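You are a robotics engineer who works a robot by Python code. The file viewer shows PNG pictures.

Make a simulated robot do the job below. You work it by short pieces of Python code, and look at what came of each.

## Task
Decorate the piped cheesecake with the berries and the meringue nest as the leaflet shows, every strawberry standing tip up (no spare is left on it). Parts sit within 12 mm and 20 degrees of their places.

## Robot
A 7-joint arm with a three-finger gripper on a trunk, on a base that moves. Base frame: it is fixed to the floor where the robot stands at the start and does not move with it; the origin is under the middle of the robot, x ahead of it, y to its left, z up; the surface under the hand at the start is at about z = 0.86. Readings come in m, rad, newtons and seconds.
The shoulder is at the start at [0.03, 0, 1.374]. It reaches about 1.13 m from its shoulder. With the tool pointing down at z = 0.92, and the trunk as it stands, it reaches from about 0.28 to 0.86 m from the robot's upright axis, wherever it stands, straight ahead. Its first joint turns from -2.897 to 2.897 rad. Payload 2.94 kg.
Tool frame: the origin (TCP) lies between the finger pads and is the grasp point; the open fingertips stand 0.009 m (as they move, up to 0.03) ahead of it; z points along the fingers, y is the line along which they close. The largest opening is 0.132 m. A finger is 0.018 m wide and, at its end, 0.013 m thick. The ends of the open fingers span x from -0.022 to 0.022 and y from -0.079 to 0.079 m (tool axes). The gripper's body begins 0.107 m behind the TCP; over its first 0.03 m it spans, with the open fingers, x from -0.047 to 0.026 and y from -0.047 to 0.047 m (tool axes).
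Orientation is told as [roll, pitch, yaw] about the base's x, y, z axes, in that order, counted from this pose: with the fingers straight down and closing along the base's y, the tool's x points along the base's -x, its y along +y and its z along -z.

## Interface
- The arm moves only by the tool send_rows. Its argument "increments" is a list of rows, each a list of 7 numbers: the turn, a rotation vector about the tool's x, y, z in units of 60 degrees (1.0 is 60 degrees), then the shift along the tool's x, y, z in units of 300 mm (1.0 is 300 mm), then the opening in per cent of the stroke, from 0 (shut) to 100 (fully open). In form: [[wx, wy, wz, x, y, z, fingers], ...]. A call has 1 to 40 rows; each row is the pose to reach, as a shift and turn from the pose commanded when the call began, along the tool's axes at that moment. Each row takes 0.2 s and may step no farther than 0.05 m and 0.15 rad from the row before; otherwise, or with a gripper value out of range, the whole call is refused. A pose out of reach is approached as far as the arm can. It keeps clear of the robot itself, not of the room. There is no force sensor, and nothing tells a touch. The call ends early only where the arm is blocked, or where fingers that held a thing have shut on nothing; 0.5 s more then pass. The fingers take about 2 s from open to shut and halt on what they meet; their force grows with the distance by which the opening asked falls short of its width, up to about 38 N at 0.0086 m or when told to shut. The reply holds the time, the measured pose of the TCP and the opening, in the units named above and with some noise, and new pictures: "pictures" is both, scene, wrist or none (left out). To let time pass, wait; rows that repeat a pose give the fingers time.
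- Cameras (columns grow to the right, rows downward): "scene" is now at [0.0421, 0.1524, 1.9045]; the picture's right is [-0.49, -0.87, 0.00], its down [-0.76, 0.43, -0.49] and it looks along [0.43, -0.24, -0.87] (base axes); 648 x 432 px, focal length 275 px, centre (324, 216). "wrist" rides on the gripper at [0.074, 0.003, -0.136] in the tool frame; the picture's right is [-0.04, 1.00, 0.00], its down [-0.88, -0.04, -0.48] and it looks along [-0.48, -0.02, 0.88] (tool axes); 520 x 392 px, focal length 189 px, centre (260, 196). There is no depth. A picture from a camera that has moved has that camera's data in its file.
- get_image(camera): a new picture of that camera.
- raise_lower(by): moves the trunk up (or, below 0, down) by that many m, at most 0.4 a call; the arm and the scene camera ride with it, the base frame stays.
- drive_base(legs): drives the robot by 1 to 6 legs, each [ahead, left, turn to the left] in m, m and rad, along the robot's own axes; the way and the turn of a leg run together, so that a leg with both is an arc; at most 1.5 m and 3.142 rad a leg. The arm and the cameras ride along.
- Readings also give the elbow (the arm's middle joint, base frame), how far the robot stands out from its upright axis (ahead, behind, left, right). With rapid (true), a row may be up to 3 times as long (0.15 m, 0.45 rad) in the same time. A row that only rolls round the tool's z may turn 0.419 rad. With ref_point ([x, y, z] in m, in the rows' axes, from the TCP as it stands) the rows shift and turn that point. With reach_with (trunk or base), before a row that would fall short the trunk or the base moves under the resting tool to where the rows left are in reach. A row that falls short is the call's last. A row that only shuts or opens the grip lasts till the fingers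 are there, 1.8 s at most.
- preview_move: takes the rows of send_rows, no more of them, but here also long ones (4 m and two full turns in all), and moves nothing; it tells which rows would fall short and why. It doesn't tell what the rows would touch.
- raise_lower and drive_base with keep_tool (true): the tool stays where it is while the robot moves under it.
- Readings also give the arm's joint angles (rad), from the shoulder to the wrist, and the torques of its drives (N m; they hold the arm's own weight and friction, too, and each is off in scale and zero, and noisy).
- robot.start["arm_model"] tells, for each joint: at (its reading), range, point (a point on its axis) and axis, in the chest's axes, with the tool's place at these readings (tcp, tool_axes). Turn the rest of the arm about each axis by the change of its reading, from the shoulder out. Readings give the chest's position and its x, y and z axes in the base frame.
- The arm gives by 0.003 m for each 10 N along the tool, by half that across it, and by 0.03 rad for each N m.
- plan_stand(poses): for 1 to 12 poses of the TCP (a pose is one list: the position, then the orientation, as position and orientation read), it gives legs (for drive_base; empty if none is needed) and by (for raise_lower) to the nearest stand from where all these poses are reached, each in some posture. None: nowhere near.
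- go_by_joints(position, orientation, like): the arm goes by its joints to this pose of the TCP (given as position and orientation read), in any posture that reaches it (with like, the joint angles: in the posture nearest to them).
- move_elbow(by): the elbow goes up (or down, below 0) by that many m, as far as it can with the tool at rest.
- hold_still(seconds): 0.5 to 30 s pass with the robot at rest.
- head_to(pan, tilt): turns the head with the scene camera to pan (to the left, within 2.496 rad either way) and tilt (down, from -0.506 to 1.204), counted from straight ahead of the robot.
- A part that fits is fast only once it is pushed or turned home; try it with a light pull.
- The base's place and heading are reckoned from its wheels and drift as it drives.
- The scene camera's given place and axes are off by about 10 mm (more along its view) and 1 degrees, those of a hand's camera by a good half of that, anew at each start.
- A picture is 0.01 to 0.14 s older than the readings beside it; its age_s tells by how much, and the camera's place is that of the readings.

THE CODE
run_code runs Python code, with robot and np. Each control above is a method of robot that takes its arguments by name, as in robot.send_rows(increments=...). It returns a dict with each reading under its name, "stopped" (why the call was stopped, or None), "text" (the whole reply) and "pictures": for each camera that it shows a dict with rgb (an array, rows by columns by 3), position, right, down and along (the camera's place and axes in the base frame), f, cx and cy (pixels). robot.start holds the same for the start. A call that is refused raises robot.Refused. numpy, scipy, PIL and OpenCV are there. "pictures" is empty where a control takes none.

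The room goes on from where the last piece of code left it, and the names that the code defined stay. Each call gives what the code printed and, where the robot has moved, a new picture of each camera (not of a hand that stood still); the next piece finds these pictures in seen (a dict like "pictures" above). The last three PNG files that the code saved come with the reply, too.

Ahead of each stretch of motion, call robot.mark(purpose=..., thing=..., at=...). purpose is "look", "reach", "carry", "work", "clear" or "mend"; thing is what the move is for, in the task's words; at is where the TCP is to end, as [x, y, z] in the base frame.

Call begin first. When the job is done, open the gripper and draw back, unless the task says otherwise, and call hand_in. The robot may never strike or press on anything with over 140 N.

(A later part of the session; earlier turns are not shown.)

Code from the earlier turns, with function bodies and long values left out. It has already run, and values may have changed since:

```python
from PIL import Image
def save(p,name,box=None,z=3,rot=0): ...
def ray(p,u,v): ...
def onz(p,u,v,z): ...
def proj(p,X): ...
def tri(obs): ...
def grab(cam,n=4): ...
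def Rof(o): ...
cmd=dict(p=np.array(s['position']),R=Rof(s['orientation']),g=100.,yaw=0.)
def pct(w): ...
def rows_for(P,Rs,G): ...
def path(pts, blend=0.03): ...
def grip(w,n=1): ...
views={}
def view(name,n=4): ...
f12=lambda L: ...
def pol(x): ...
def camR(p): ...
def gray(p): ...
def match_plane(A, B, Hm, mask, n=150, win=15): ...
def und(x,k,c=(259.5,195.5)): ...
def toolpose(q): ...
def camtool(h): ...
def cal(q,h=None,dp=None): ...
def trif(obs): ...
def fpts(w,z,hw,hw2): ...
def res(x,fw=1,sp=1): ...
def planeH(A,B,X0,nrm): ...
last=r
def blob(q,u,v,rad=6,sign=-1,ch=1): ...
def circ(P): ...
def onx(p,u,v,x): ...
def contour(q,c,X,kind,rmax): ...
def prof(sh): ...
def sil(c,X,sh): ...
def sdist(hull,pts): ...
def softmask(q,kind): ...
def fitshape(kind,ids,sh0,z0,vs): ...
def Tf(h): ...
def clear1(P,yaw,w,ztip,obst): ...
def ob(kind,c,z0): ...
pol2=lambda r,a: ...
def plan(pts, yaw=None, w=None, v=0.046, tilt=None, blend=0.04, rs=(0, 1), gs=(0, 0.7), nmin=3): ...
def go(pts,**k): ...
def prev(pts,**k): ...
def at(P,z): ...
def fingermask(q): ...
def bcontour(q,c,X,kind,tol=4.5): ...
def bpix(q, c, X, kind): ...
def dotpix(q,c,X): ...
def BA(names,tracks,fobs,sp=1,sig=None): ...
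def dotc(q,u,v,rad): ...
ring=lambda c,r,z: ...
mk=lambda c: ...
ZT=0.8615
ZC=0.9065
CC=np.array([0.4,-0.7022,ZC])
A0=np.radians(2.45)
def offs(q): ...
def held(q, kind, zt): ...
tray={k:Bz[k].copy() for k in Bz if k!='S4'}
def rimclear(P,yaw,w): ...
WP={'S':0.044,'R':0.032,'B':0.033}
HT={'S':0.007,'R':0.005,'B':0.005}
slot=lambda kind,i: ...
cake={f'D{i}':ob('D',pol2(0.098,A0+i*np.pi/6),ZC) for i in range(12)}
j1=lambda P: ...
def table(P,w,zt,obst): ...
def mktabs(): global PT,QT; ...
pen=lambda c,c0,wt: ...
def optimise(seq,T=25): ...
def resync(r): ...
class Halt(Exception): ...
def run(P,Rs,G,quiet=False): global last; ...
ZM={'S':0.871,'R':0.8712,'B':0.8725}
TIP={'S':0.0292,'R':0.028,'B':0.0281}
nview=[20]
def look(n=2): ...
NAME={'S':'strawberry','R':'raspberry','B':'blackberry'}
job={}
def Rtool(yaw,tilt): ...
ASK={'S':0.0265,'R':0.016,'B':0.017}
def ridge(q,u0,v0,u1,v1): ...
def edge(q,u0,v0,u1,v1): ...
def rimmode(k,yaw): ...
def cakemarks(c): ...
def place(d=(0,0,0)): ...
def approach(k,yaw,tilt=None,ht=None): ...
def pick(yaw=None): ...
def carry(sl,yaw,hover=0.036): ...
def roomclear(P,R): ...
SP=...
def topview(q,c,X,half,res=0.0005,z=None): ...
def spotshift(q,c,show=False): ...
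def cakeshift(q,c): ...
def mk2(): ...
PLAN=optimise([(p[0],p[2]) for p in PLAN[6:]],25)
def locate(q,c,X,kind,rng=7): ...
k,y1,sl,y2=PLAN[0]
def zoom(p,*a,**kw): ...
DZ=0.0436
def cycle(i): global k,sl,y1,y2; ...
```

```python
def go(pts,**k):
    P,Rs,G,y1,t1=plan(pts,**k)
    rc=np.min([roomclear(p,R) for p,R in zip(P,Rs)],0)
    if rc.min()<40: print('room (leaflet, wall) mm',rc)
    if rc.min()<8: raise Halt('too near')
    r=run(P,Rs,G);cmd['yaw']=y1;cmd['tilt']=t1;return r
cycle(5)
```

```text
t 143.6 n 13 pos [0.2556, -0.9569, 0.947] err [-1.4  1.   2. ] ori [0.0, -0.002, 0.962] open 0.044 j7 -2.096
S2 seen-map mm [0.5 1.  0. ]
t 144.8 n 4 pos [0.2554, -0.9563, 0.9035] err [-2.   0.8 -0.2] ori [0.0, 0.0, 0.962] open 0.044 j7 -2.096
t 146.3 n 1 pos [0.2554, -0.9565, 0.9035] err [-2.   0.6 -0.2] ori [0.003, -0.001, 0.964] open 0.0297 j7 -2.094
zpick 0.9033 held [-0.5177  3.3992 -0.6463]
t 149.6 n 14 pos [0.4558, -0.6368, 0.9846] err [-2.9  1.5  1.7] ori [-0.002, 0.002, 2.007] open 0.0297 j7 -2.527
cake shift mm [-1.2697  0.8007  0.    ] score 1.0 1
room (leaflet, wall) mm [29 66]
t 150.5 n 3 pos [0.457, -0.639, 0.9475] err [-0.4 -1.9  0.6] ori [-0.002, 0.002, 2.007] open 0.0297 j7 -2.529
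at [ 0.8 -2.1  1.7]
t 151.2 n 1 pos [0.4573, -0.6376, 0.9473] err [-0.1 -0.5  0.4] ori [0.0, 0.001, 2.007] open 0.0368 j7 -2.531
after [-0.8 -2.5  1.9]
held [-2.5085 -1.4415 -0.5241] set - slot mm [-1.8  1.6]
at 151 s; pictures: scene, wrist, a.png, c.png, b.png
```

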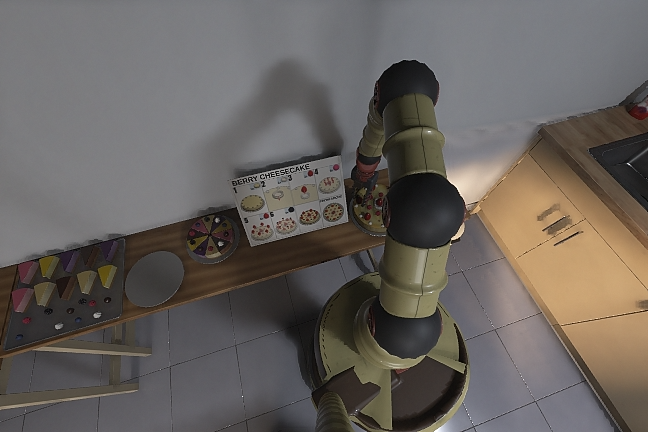

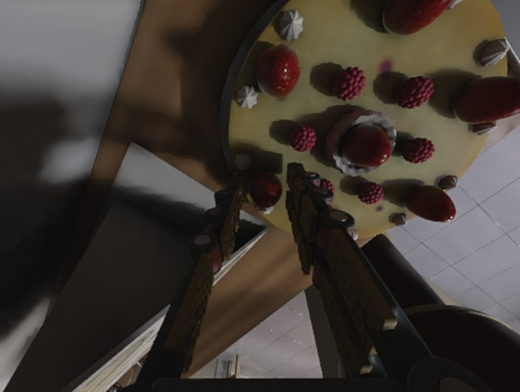

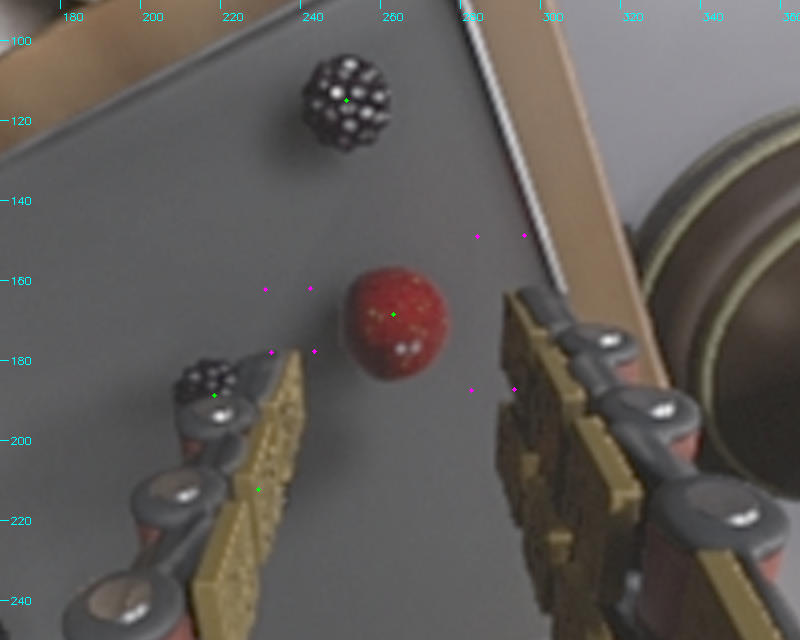

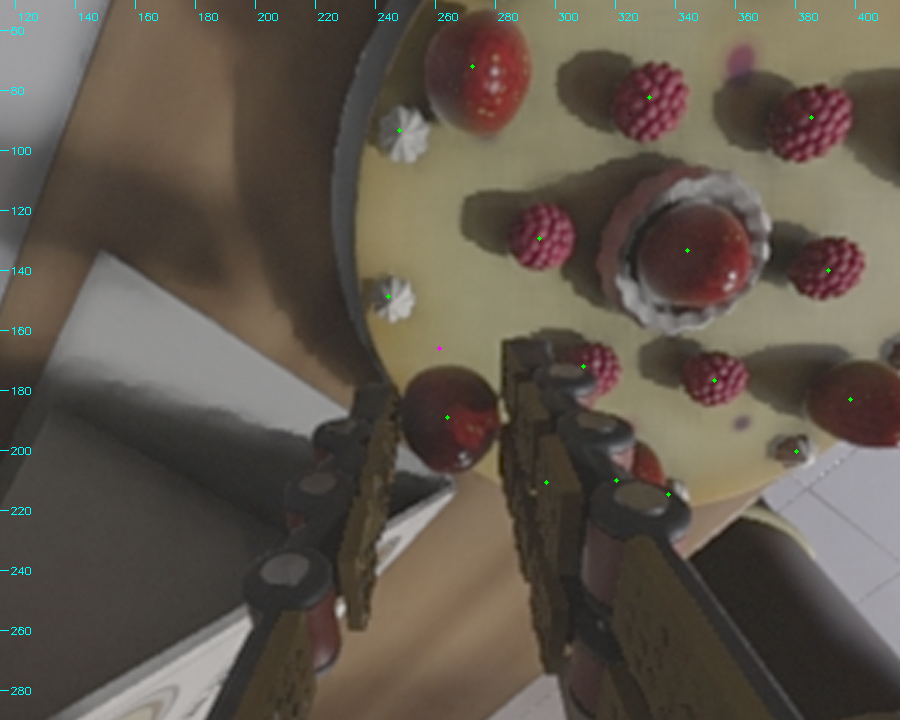

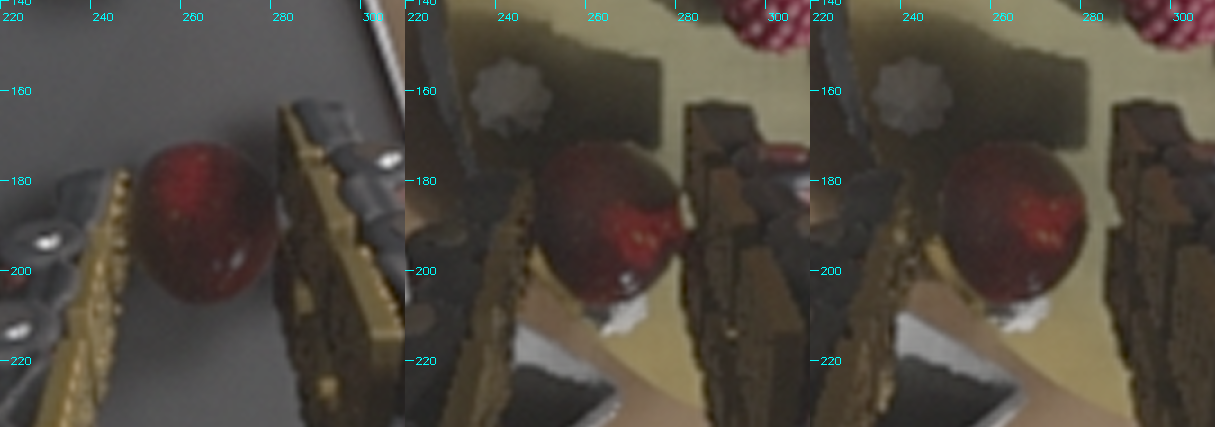

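```python
SP=SP[1:]   # the first spot is now partly under a strawberry
def survey(names,keys):
    out={k_:[] for k_ in keys}
    for n in names:
        q=views[n];c=cal(q)
        if np.linalg.norm(q['tcp'][:2]-CC[:2])>0.13: continue
        o=spotshift(q,c);d=np.median(o,0) if len(o) else np.array([-0.0006,0,0])
        for k_ in keys:
            X=at(cake[k_][0],ZM[k_[0]]+0.0445+(0.004 if k_=='SC' else 0))
            r_=X-c['position']
            if np.hypot(*r_[:2])>0.125 or r_@c['along']<0.06: continue
            Y=locate(q,c,X,k_[0],6)
            if Y is not None and locate.score>0.45: out[k_].append(Y-d-X)
    for k_,v in out.items():
        if v: print(k_,len(v),np.round(np.median(v,0)[:2]*1000,1),np.round(np.std(v,0)[:2]*1000,1))
    return {k_:np.median(v,0) for k_,v in out.items() if v}
names=[f'w{i}' for i in range(nview[0]-24,nview[0]+1)]
dev=survey(names,[k_ for k_ in cake if k_[0] in 'RS'])
real=dict(cake)
for k_,d in dev.items(): real[k_]=(cake[k_][0]+d,*cake[k_][1:])
FT={}
for i in range(6):
    S=slot('B',i);th=A0+np.radians(15+60*i);best=(-1,)
    for dr in np.arange(0,2.6,0.5):
        for dt in np.arange(-2.5,2.6,0.5):
            for dy in(-9,-6,-3,0,3,6,9):
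                d=np.array([dr*np.cos(th)-dt*np.sin(th),dr*np.sin(th)+dt*np.cos(th),0])/1000
                g,nm=clear1(S+d,th+np.radians(90+dy),0.028,ZC+0.007,real);sc=g-0.15*np.linalg.norm(d)
                if sc>best[0]: best=(sc,g,nm,dr,dt,dy,d)
    FT[f'Bp{i}']=(best[-1],th+np.radians(90+best[5]));print(i,round(best[1]*1000,1),best[2:6],round(np.degrees(FT[f'Bp{i}'][1])))
```

```text
SC 15 [2.9 0. ] [1.7 1.7]
Rp3 11 [ 1.8 -0.9] [0.2 0.2]
Rp1 7 [-2.  -0.7] [0.3 0.4]
Rp2 6 [ 1.6 -0.8] [0.2 0.1]
Rp5 7 [0.6 0.2] [0.5 0.4]
Rp0 7 [ 0.6 -1.5] [0.9 0.9]
Rp4 10 [0.4 1. ] [0.8 0.4]
Sp2 3 [ 1.3 -4.2] [0.2 0.3]
Sp3 5 [-1.9 -0.7] [1.  0.4]
Sp4 5 [-0.4  2.2] [0.4 0.3]
Sp5 5 [-1.5  1.6] [0.4 0.4]
Sp0 5 [-1.5  0.5] [0.7 0.5]
Sp1 2 [-2.2  1.5] [0.8 0. ]
0 6.1 ('Rp0', np.float64(2.5), np.float64(1.5), 3) 110
1 4.4 ('Sp1', np.float64(0.0), np.float64(0.0), 0) 167
2 6.4 ('Sp2', np.float64(1.5), np.float64(1.0), -3) 224
3 5.6 ('Sp4', np.float64(1.0), np.float64(0.5), 6) 293
4 6.1 ('Rp4', np.float64(1.5), np.float64(-0.5), 3) 350
5 5.8 ('Rp5', np.float64(2.5), np.float64(0.0), 0) 407
at 151 s; pictures: none, as the robot has not moved
```

```python
HT['B']=0.007
_slot=slot
def slot(kind,i): return _slot(kind,i)+(FT[f'Bp{i}'][0] if kind=='B' else 0)
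for i in range(6,12):
    k_,a1,s_,a2=PLAN[i];a=FT[s_][1];a+=2*np.pi*round((a2-a)/2/np.pi);PLAN[i]=(k_,a1,s_,a)
def carry(sl,yaw,hover=0.04):
    kind=job['kind'];S=slot(kind,int(sl[2]));R=Rtool(yaw,job['tilt'])
    P=S-R@[0,0,job['zt']];P[2]=job['zpick']+DZ;job.update(sl=sl,P=P,S=S)
    robot.mark(purpose='carry',thing=NAME[kind],at=list(map(float,P)))
    zs=1.024;pts=[at(cmd['p'],zs-0.005),at(P,zs),at(P,P[2]+hover)];L=path([cmd['p']]+pts,0.035)[1][-1]
    go(pts,yaw=yaw,rs=(0.045/L,1-0.02/L),blend=0.035)
    q,c=look();job['q2']=q;d,sc,n=cakeshift(q,c);job['d']=d;print('cake shift mm',d*1000,'score',round(sc,2),n)
    fp=[(*proj(c,P+R@[x,sg*(0.014+y),TIP[kind]]),(255,0,255)) for hx,sg in((0.009,-1),(0.022,1)) for x in(-hx,hx) for y in(0,0.012)]
    zoom(q,'c.png',(165,70,435,290),3.5,marks=cakemarks(c)+fp,grid=20)
    return abs(last['opening']-job['w'])<0.0012 and sc>0.55 and np.linalg.norm(d)<0.0045
k,y1,sl,y2=PLAN[6]
print(approach(k,y1) and pick() and carry(sl,y2))
```

```text
room (leaflet, wall) mm [33 45]
t 153.9 n 11 pos [0.4325, -0.8922, 0.9471] err [-0.1 -0.3  2.1] ori [0.001, 0.005, 1.836] open 0.0326 j7 -2.688
B5 seen-map mm [-1.   0.5  0. ]
t 155.1 n 4 pos [0.4329, -0.8903, 0.8987] err [1.2 1.2 2.1] ori [0.0, 0.005, 1.836] open 0.0326 j7 -2.686
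t 156.0 n 1 pos [0.4333, -0.8908, 0.8987] err [1.6 0.7 2.1] ori [0.001, 0.003, 1.836] open 0.0222 j7 -2.686
too many indices for array: array is 1-dimensional, but 2 were indexed
zpick 0.8981 held [0. 0. 0.]
room (leaflet, wall) mm [41 36]
t 158.8 n 11 pos [0.4841, -0.6734, 0.9803] err [-1.6  0.3 -1.4] ori [-0.002, 0.002, 1.927] open 0.0222 j7 -2.477
cake shift mm [0. 0. 0.] score 0 0
False
at 159 s; pictures: scene, wrist, a.png, b.png, c.png
```

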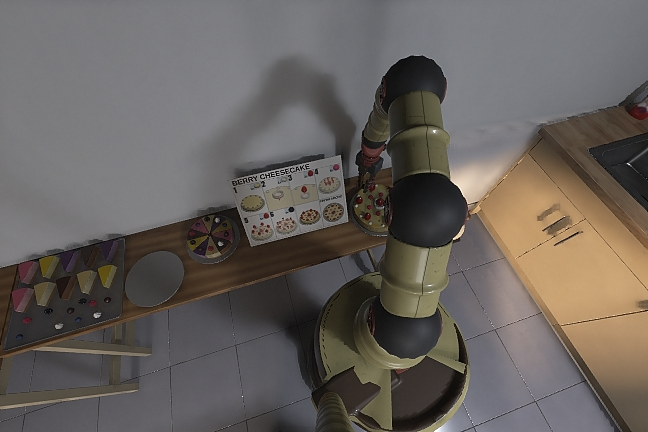

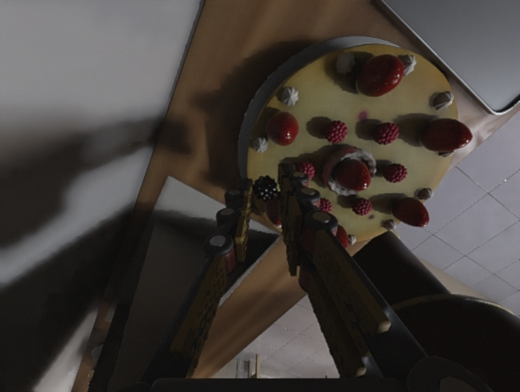

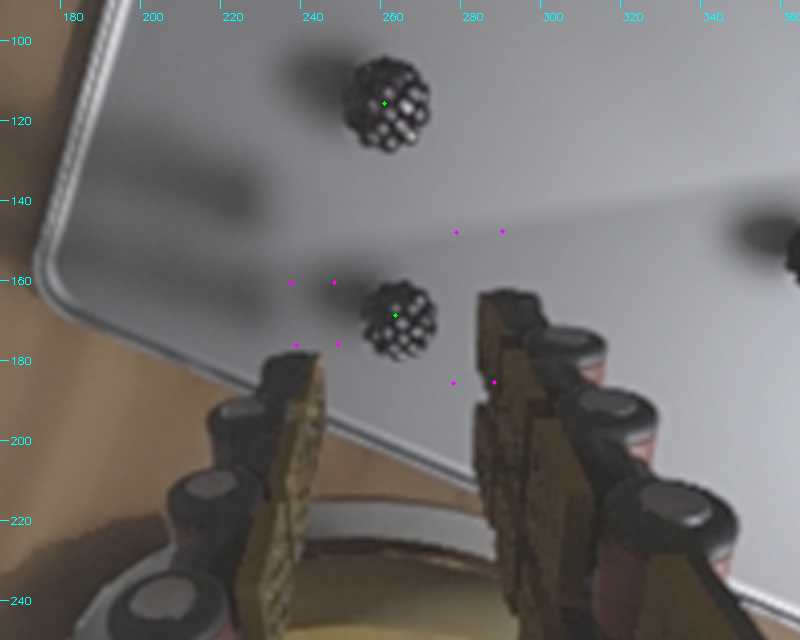

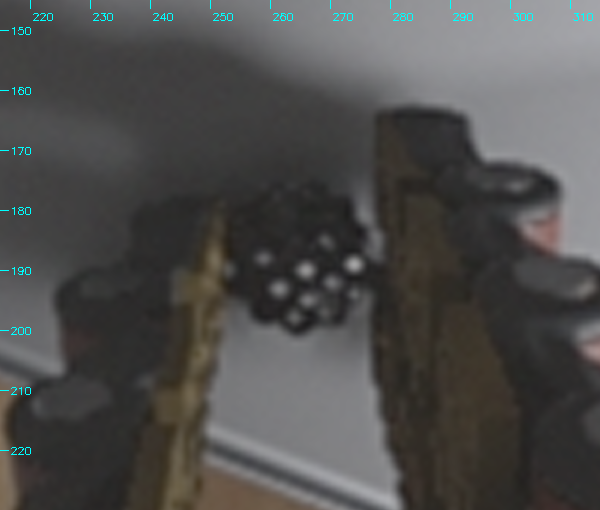

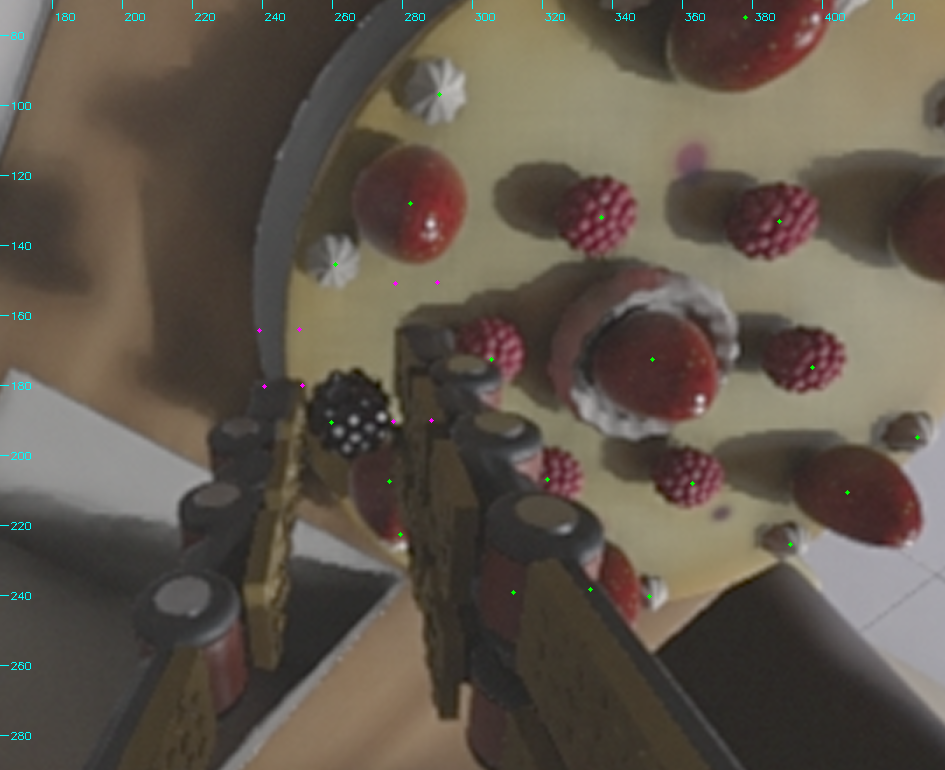

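```python
def cakeshift(q,c):
    o=list(spotshift(q,c))
    for k_ in real:
        if k_[:2] in('Rp','Sp'):
            X=at(real[k_][0],ZM[k_[0]]+0.0445);r_=X-c['position']
            if np.hypot(*r_[:2])>0.115: continue
            Y=locate(q,c,X,k_[0],5)
            if Y is not None and locate.score>0.45:o.append(Y-X)
    if not len(o): return np.zeros(3),0,0
    d=np.median(o,0);print('spread mm',np.round(np.linalg.norm(o-d,axis=1)*1000,1));return d,1.0,len(o)
def place(d=(0,0,0)):
    kind=job['kind'];P=job['P']+d
    go([P],nmin=5);q,c=look();job['q3']=q;print('at',np.round((toolpose(q)[0]-P)*1000,1))
    robot.mark(purpose='clear',thing=NAME[kind],at=list(map(float,at(P,1.0))))
    grip(job['w']+0.006);q,c=look();job['q4']=q;print('after',np.round((toolpose(q)[0]-P)*1000,1))
    cake[job['sl']]=ob(kind,_slot(kind,int(job['sl'][2])),ZC);tray.pop(job['k'],None)
    Image.fromarray(np.hstack([zoom(job[n],None,(225,115,325,235),4,grid=20) for n in('q1','q3','q4')])).save('b.png')
held=lambda *a:(np.zeros(3),0)
d=cakeshift(job['q2'],cal(job['q2']));print(d)
place(0.5*d[0]+[-0.0002,0,0])
```

```text
spread mm [0.2 1.7 0.6 0.2]
(array([ 0.001 , -0.0002,  0.    ]), 1.0, 4)
room (leaflet, wall) mm [34 36]
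t 160.3 n 5 pos [0.4856, -0.673, 0.9406] err [-0.4  0.8 -1.1] ori [-0.002, 0.0, 1.927] open 0.0222 j7 -2.475
at [0.1 1.3 1.2]
t 161.2 n 1 pos [0.4855, -0.6725, 0.9409] err [-0.5  1.3 -0.8] ori [0.0, 0.0, 1.927] open 0.0284 j7 -2.475
after [-0.6  0.7  0.6]
at 161 s; pictures: scene, wrist, b.png
```

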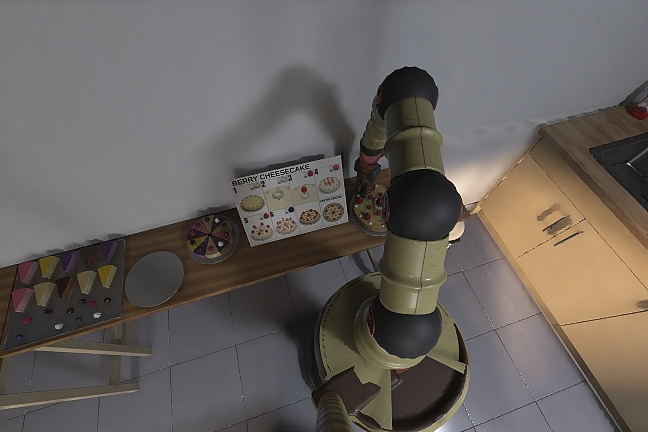

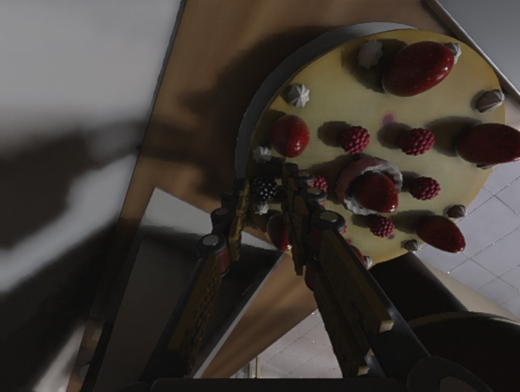

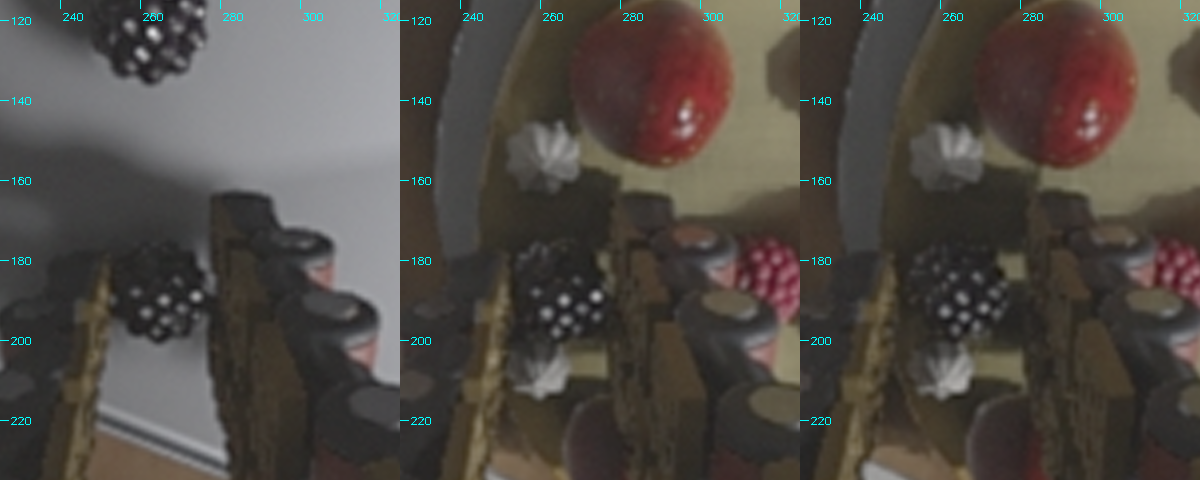

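```python
ASK['B']=0.019
def approach(k,yaw,tilt=None,ht=None):
    kind=k[0]
    if tilt is None: _,a_,ht=rimmode(k,yaw);tilt=(0,a_,0)
    zt=ZT+ht+TIP[kind]-ZM[kind];R=Rtool(yaw,tilt);X=at(tray[k],ZM[kind]);P=X-R@[0,0,zt]
    job.clear();job.update(k=k,kind=kind,zt=zt,tilt=tilt)
    robot.mark(purpose='reach',thing=NAME[kind],at=list(map(float,P)))
    pts=[at(cmd['p'],1.038),at(P,1.01),at(P,0.945)];L=path([cmd['p']]+pts,0.032)[1][-1];u0=(1.008-cmd['p'][2])/L
    go(pts,yaw=yaw,tilt=tilt,w=WP[kind],rs=(u0,1.0),gs=(u0+0.05,u0+0.3),blend=0.032)
    q,c=look();Y=locate(q,c,X,kind);job.update(q=q,X=X,Y=Y)
    print(k,'tilt',tilt,'seen-map mm',None if Y is None else np.round((Y-X)*1000,1))
    w=WP[kind];fp=[(*proj(c,P+R@[x,sg*(w/2+y),TIP[kind]]),(255,0,255)) for hx,sg in((0.009,-1),(0.022,1)) for x in(-hx,hx) for y in(0,0.012)]
    zoom(q,'a.png',(165,90,365,250),4,marks=[proj(c,at(x,0.871)) for x in tray.values()]+fp,grid=20)
    return Y is not None and np.linalg.norm(Y-X)<0.004
cycle(7)
```

```text
room (leaflet, wall) mm [35 36]
t 164.8 n 15 pos [0.3865, -1.0385, 0.9448] err [-1.2 -1.6 -0.2] ori [0.001, 0.001, 0.963] open 0.0324 j7 -1.986
B4 tilt (0, 0, 0) seen-map mm [0.5 0.  0. ]
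t 166.1 n 4 pos [0.389, -1.0375, 0.896] err [ 0.9 -0.6 -0.6] ori [0.001, 0.001, 0.965] open 0.0324 j7 -1.986
t 166.8 n 1 pos [0.3882, -1.0379, 0.8968] err [ 0.1 -1.   0.2] ori [0.003, 0.0, 0.956] open 0.0221 j7 -1.977
zpick 0.8966 held [0. 0. 0.]
t 169.9 n 13 pos [0.4652, -0.7622, 0.9813] err [-1.3  1.1  1.1] ori [-0.001, 0.006, 0.832] open 0.0221 j7 -1.504
spread mm [0.2 1.1 0.  1.1 0.5]
cake shift mm [ 0.0473 -1.5     0.    ] score 1.0 5
t 171.1 n 5 pos [0.4646, -0.7632, 0.9402] err [-1.6  0.8  0. ] ori [0.001, 0.006, 0.832] open 0.0221 j7 -1.508
at [-0.3 -0.5  1.1]
t 171.9 n 1 pos [0.4648, -0.763, 0.9405] err [-1.4  1.   0.3] ori [0.003, 0.005, 0.83] open 0.0282 j7 -1.508
after [-0.1 -0.3  1.4]
at 172 s; pictures: scene, wrist, a.png, c.png, b.png
```

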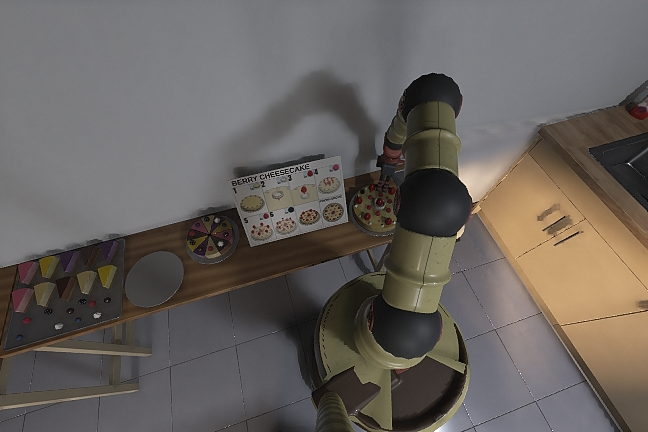

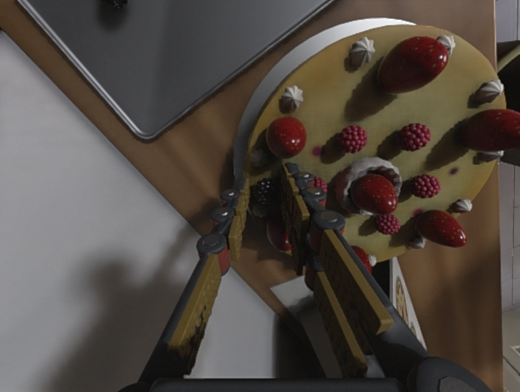

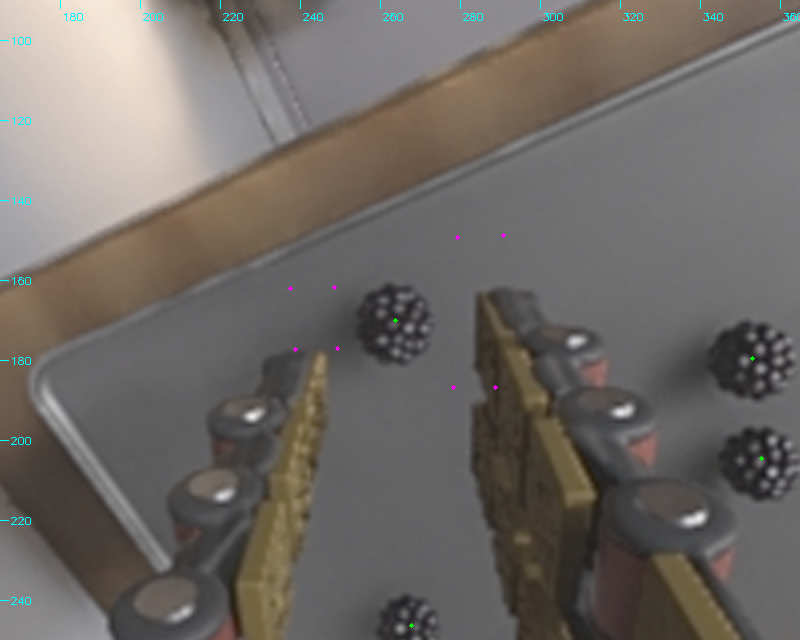

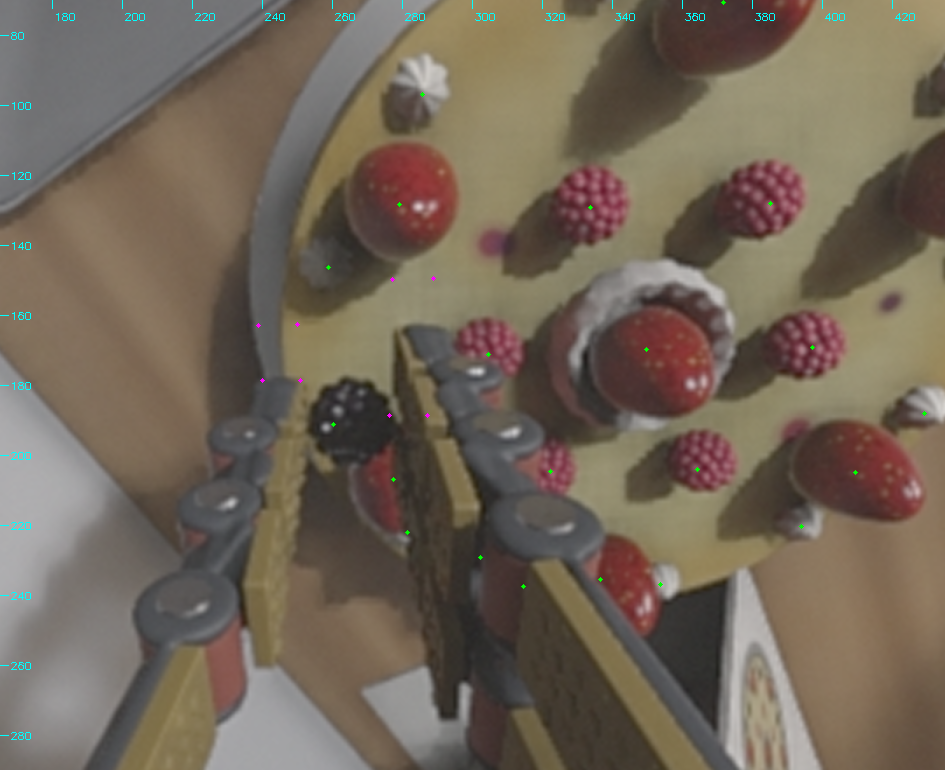

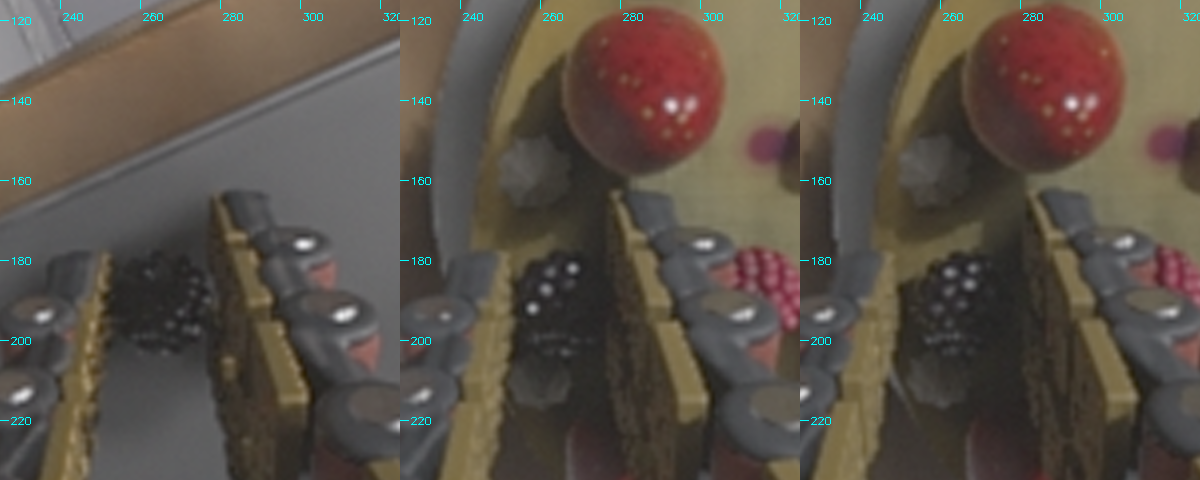

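```python
cycle(8)
```

```text
t 174.6 n 11 pos [0.3273, -0.9368, 0.9478] err [ 2.5 -0.7  2.8] ori [0.001, 0.001, 0.79] open 0.0331 j7 -1.812
B3 tilt (0, 0, 0) seen-map mm [0.5 0.  0. ]
t 175.7 n 4 pos [0.3254, -0.9357, 0.8982] err [0.2 0.4 1.6] ori [0.001, 0.001, 0.79] open 0.0331 j7 -1.813
t 176.6 n 1 pos [0.3254, -0.9355, 0.8983] err [0.2 0.6 1.7] ori [0.001, 0.002, 0.78] open 0.0219 j7 -1.805
zpick 0.8981 held [0. 0. 0.]
t 179.5 n 12 pos [0.3796, -0.7883, 0.9821] err [-0.5  1.   0.4] ori [-0.005, -0.002, -0.163] open 0.0219 j7 -0.642
spread mm [0.  0.  0.7 0.5 0. ]
cake shift mm [-1.5 -1.5  0. ] score 1.0 5
t 180.7 n 5 pos [0.3783, -0.7879, 0.9434] err [-0.8  2.1  1.7] ori [-0.005, -0.002, -0.163] open 0.0219 j7 -0.646
at [0.3 2.5 2.3]
t 181.5 n 1 pos [0.3785, -0.7882, 0.9432] err [-0.6  1.8  1.5] ori [-0.003, 0.0, -0.167] open 0.0275 j7 -0.641
after [0.2 1.9 2.7]
at 182 s; pictures: scene, wrist, a.png, c.png, b.png
```

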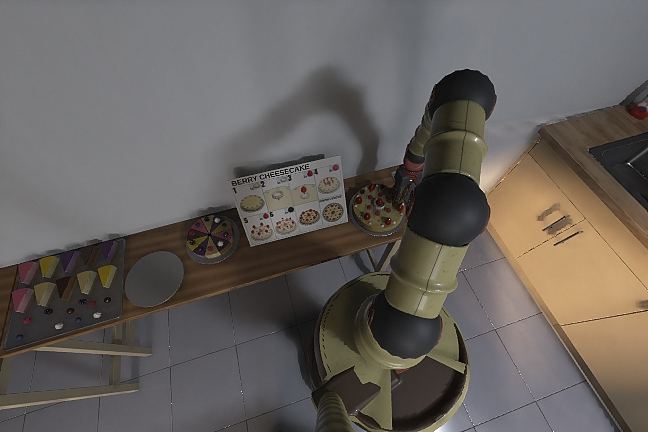

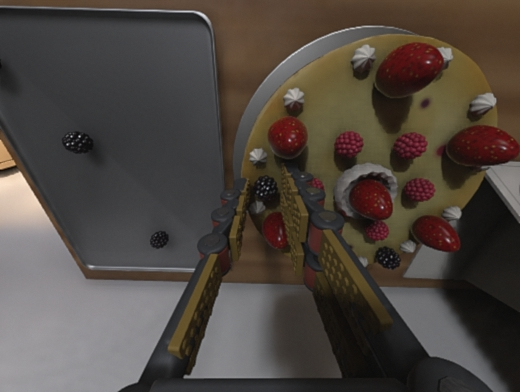

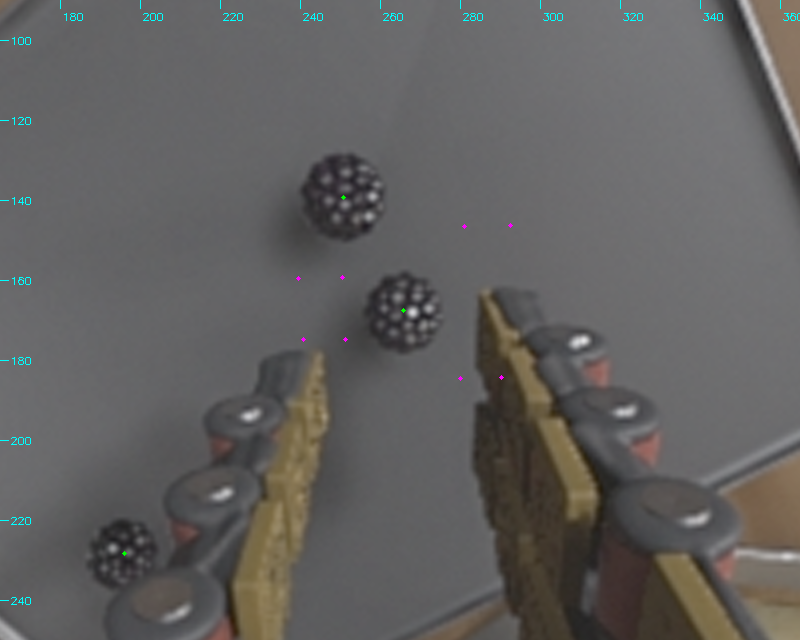

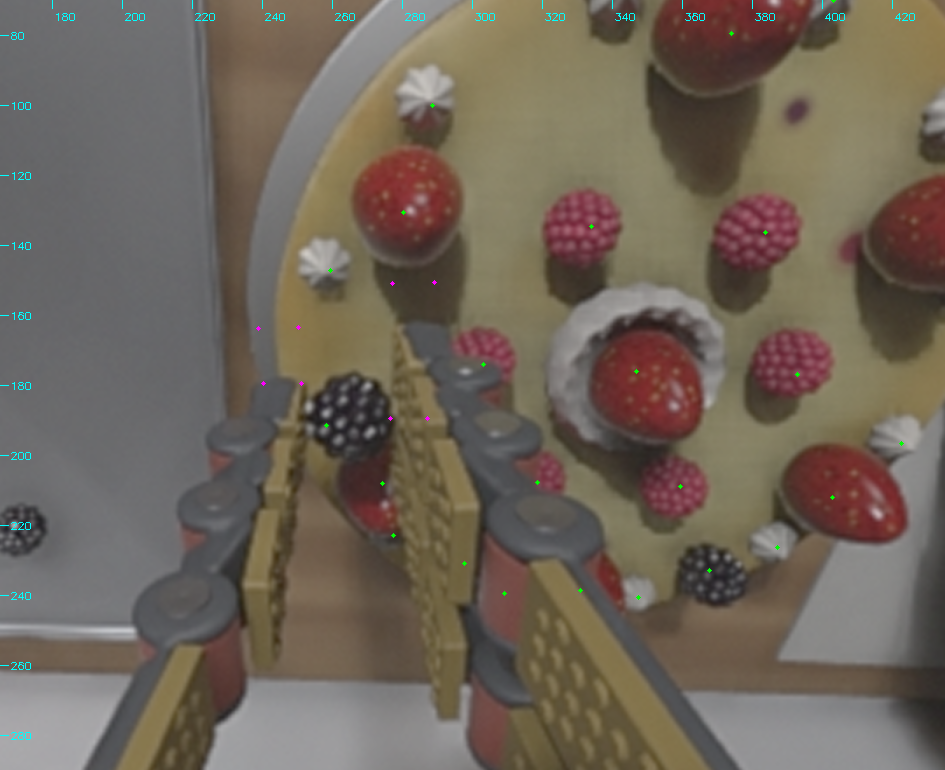

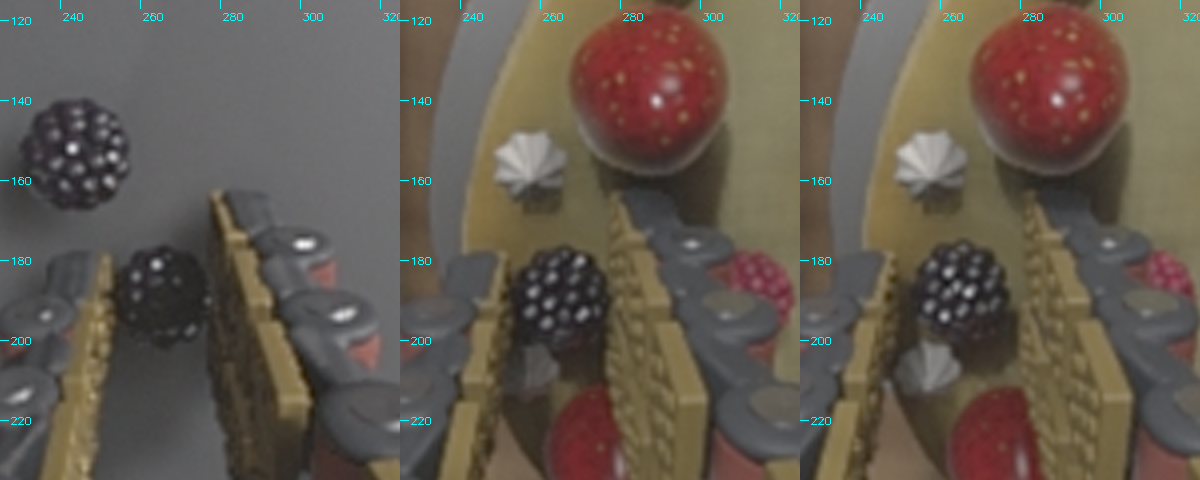

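```python
PLAN[9]=(PLAN[9][0],np.radians(-35),*PLAN[9][2:]);DZ=0.0432
cycle(9)
```

```text
t 184.0 n 10 pos [0.4485, -0.9443, 0.9467] err [ 0.  -0.5  1.7] ori [0.0, -0.001, -0.613] open 0.0332 j7 -0.276
B6 tilt (0, 0, 0) seen-map mm [ 0.5 -1.   0. ]
t 185.0 n 4 pos [0.4489, -0.9457, 0.8978] err [-0.  -1.1  1.2] ori [0.0, -0.002, -0.612] open 0.0332 j7 -0.278
t 186.0 n 1 pos [0.4482, -0.9452, 0.8957] err [-0.7 -0.6 -0.9] ori [0.0, -0.002, -0.612] open 0.0218 j7 -0.278
zpick 0.8969 held [0. 0. 0.]
t 189.4 n 12 pos [0.317, -0.7287, 0.9802] err [1.6 0.6 0.1] ori [-0.002, -0.004, -1.165] open 0.0218 j7 0.346
spread mm [0.3 0.  1.6 0.  1. ]
cake shift mm [-1.  -0.5  0. ] score 1.0 5
t 190.7 n 5 pos [0.3165, -0.7282, 0.9403] err [1.9 1.4 0.2] ori [-0.003, -0.004, -1.165] open 0.0218 j7 0.347
at [0.5 0.6 0.8]
t 192.0 n 1 pos [0.3157, -0.7274, 0.9401] err [ 1.1  2.2 -0. ] ori [-0.003, -0.002, -1.165] open 0.0276 j7 0.349
after [1.9 1.8 1.6]
at 192 s; pictures: scene, wrist, a.png, c.png, b.png
```

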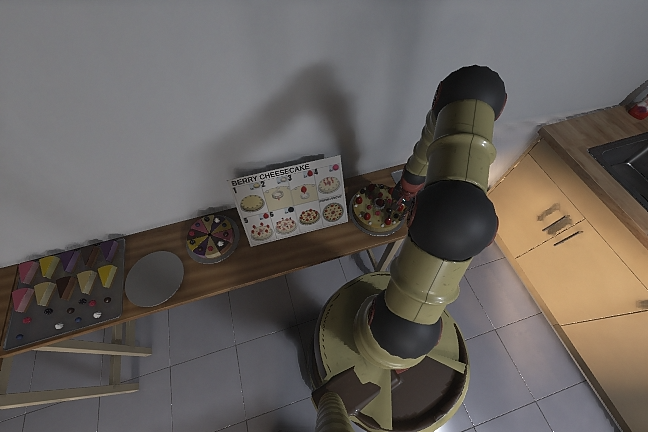

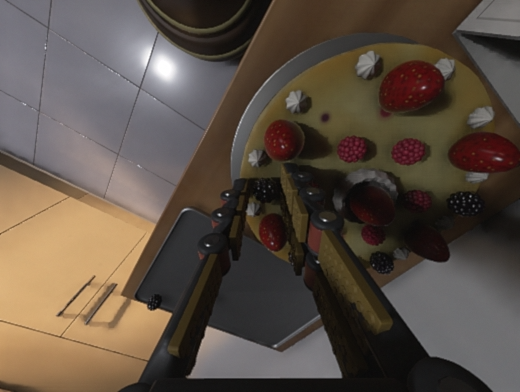

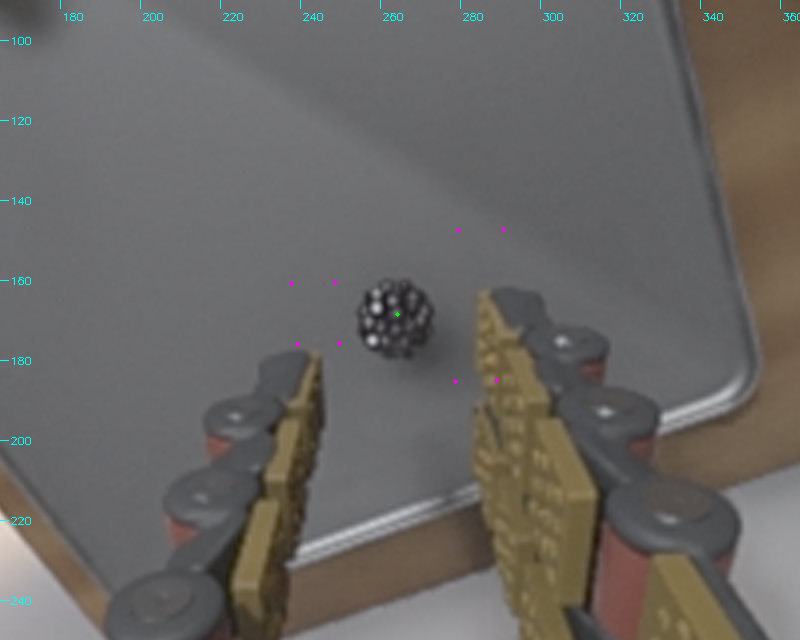

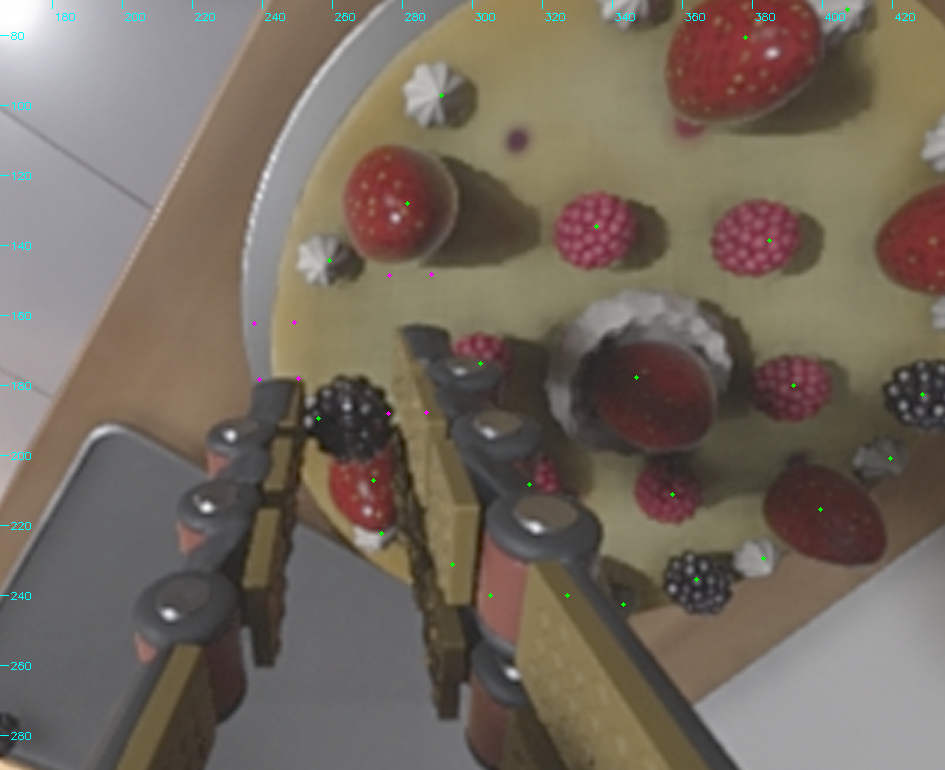

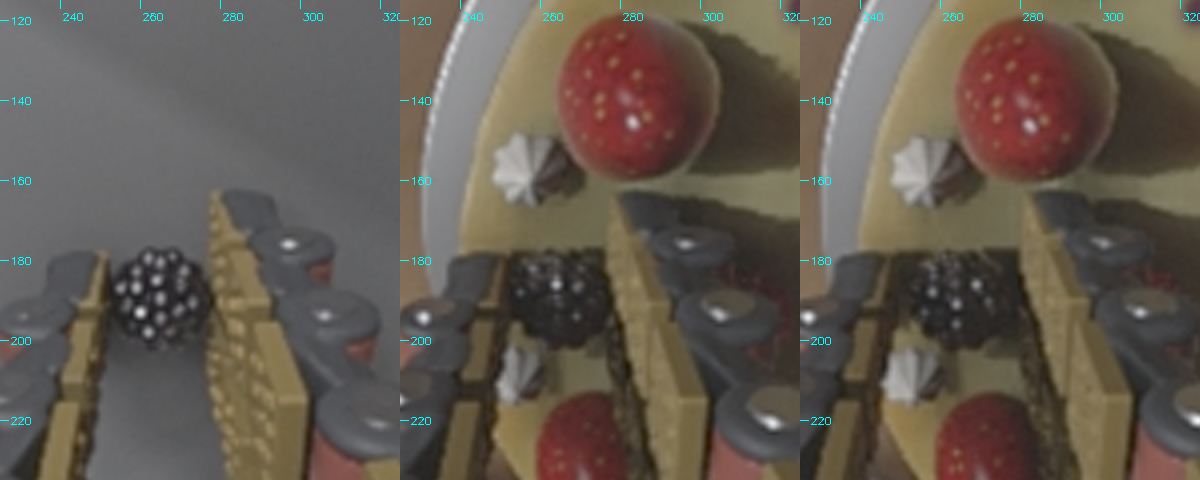

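```python
WP['B']=0.031
k,y1,sl,y2=PLAN[10];print(approach(k,np.radians(-95),tilt=(0,-np.radians(7),0),ht=0.0092))
```

```text
t 194.9 n 13 pos [0.2316, -1.0046, 0.9473] err [-3.   1.1  2.3] ori [0.004, -0.124, -1.655] open 0.0317 j7 0.588
B1 tilt (0, np.float64(-0.12217304763960307), 0) seen-map mm [-0.5 -2.   0. ]
True
at 195 s; pictures: scene, wrist, a.png
```

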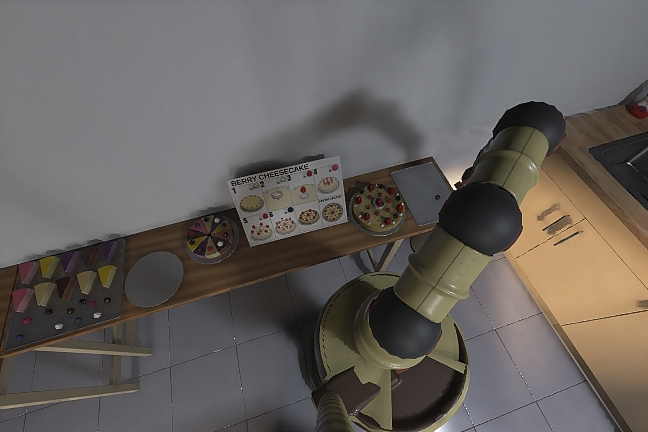

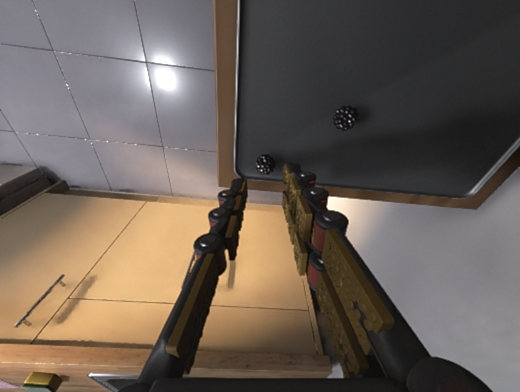

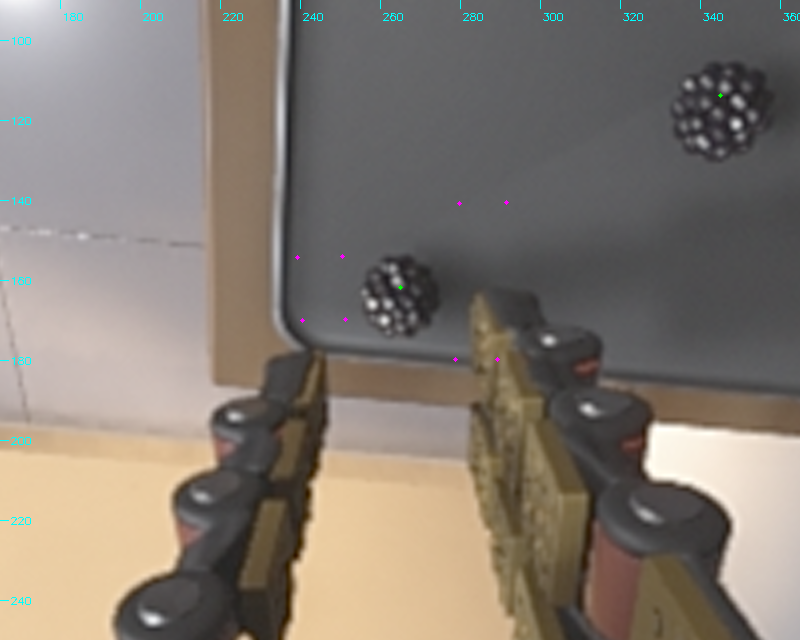

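```python
job['zt']+=0.0007;job['Y']=job['Y']+0.0015*cmd['R'][:,1]
if pick() and carry(sl,y2): place(0.5*job['d']+[-0.0003,0,0])
```

```text
t 196.1 n 4 pos [0.2362, -1.0066, 0.899] err [ 0.8  0.8 -0.3] ori [0.002, -0.126, -1.653] open 0.0317 j7 0.6
t 196.8 n 1 pos [0.2363, -1.0071, 0.899] err [ 0.9  0.3 -0.3] ori [0.002, -0.124, -1.653] open 0.0225 j7 0.6
zpick 0.899 held [0. 0. 0.]
t 200.3 n 15 pos [0.3343, -0.6378, 0.9813] err [-1.6  2.4 -0.9] ori [0.002, -0.123, -2.369] open 0.0225 j7 2.126
spread mm [0.5 0.  0.  1.1]
cake shift mm [-3.   0.5  0. ] score 1.0 4
t 201.7 n 5 pos [0.3342, -0.6406, 0.9422] err [ 0.1 -0.6 -0. ] ori [0.002, -0.123, -2.369] open 0.0225 j7 2.175
at [ 1.2 -1.  -0.1]
t 202.4 n 1 pos [0.3342, -0.6422, 0.9418] err [ 0.1 -2.2 -0.4] ori [0.0, -0.123, -2.369] open 0.0286 j7 2.171
after [ 1.2 -1.1 -1.5]
at 202 s; pictures: scene, wrist, c.png, b.png
```

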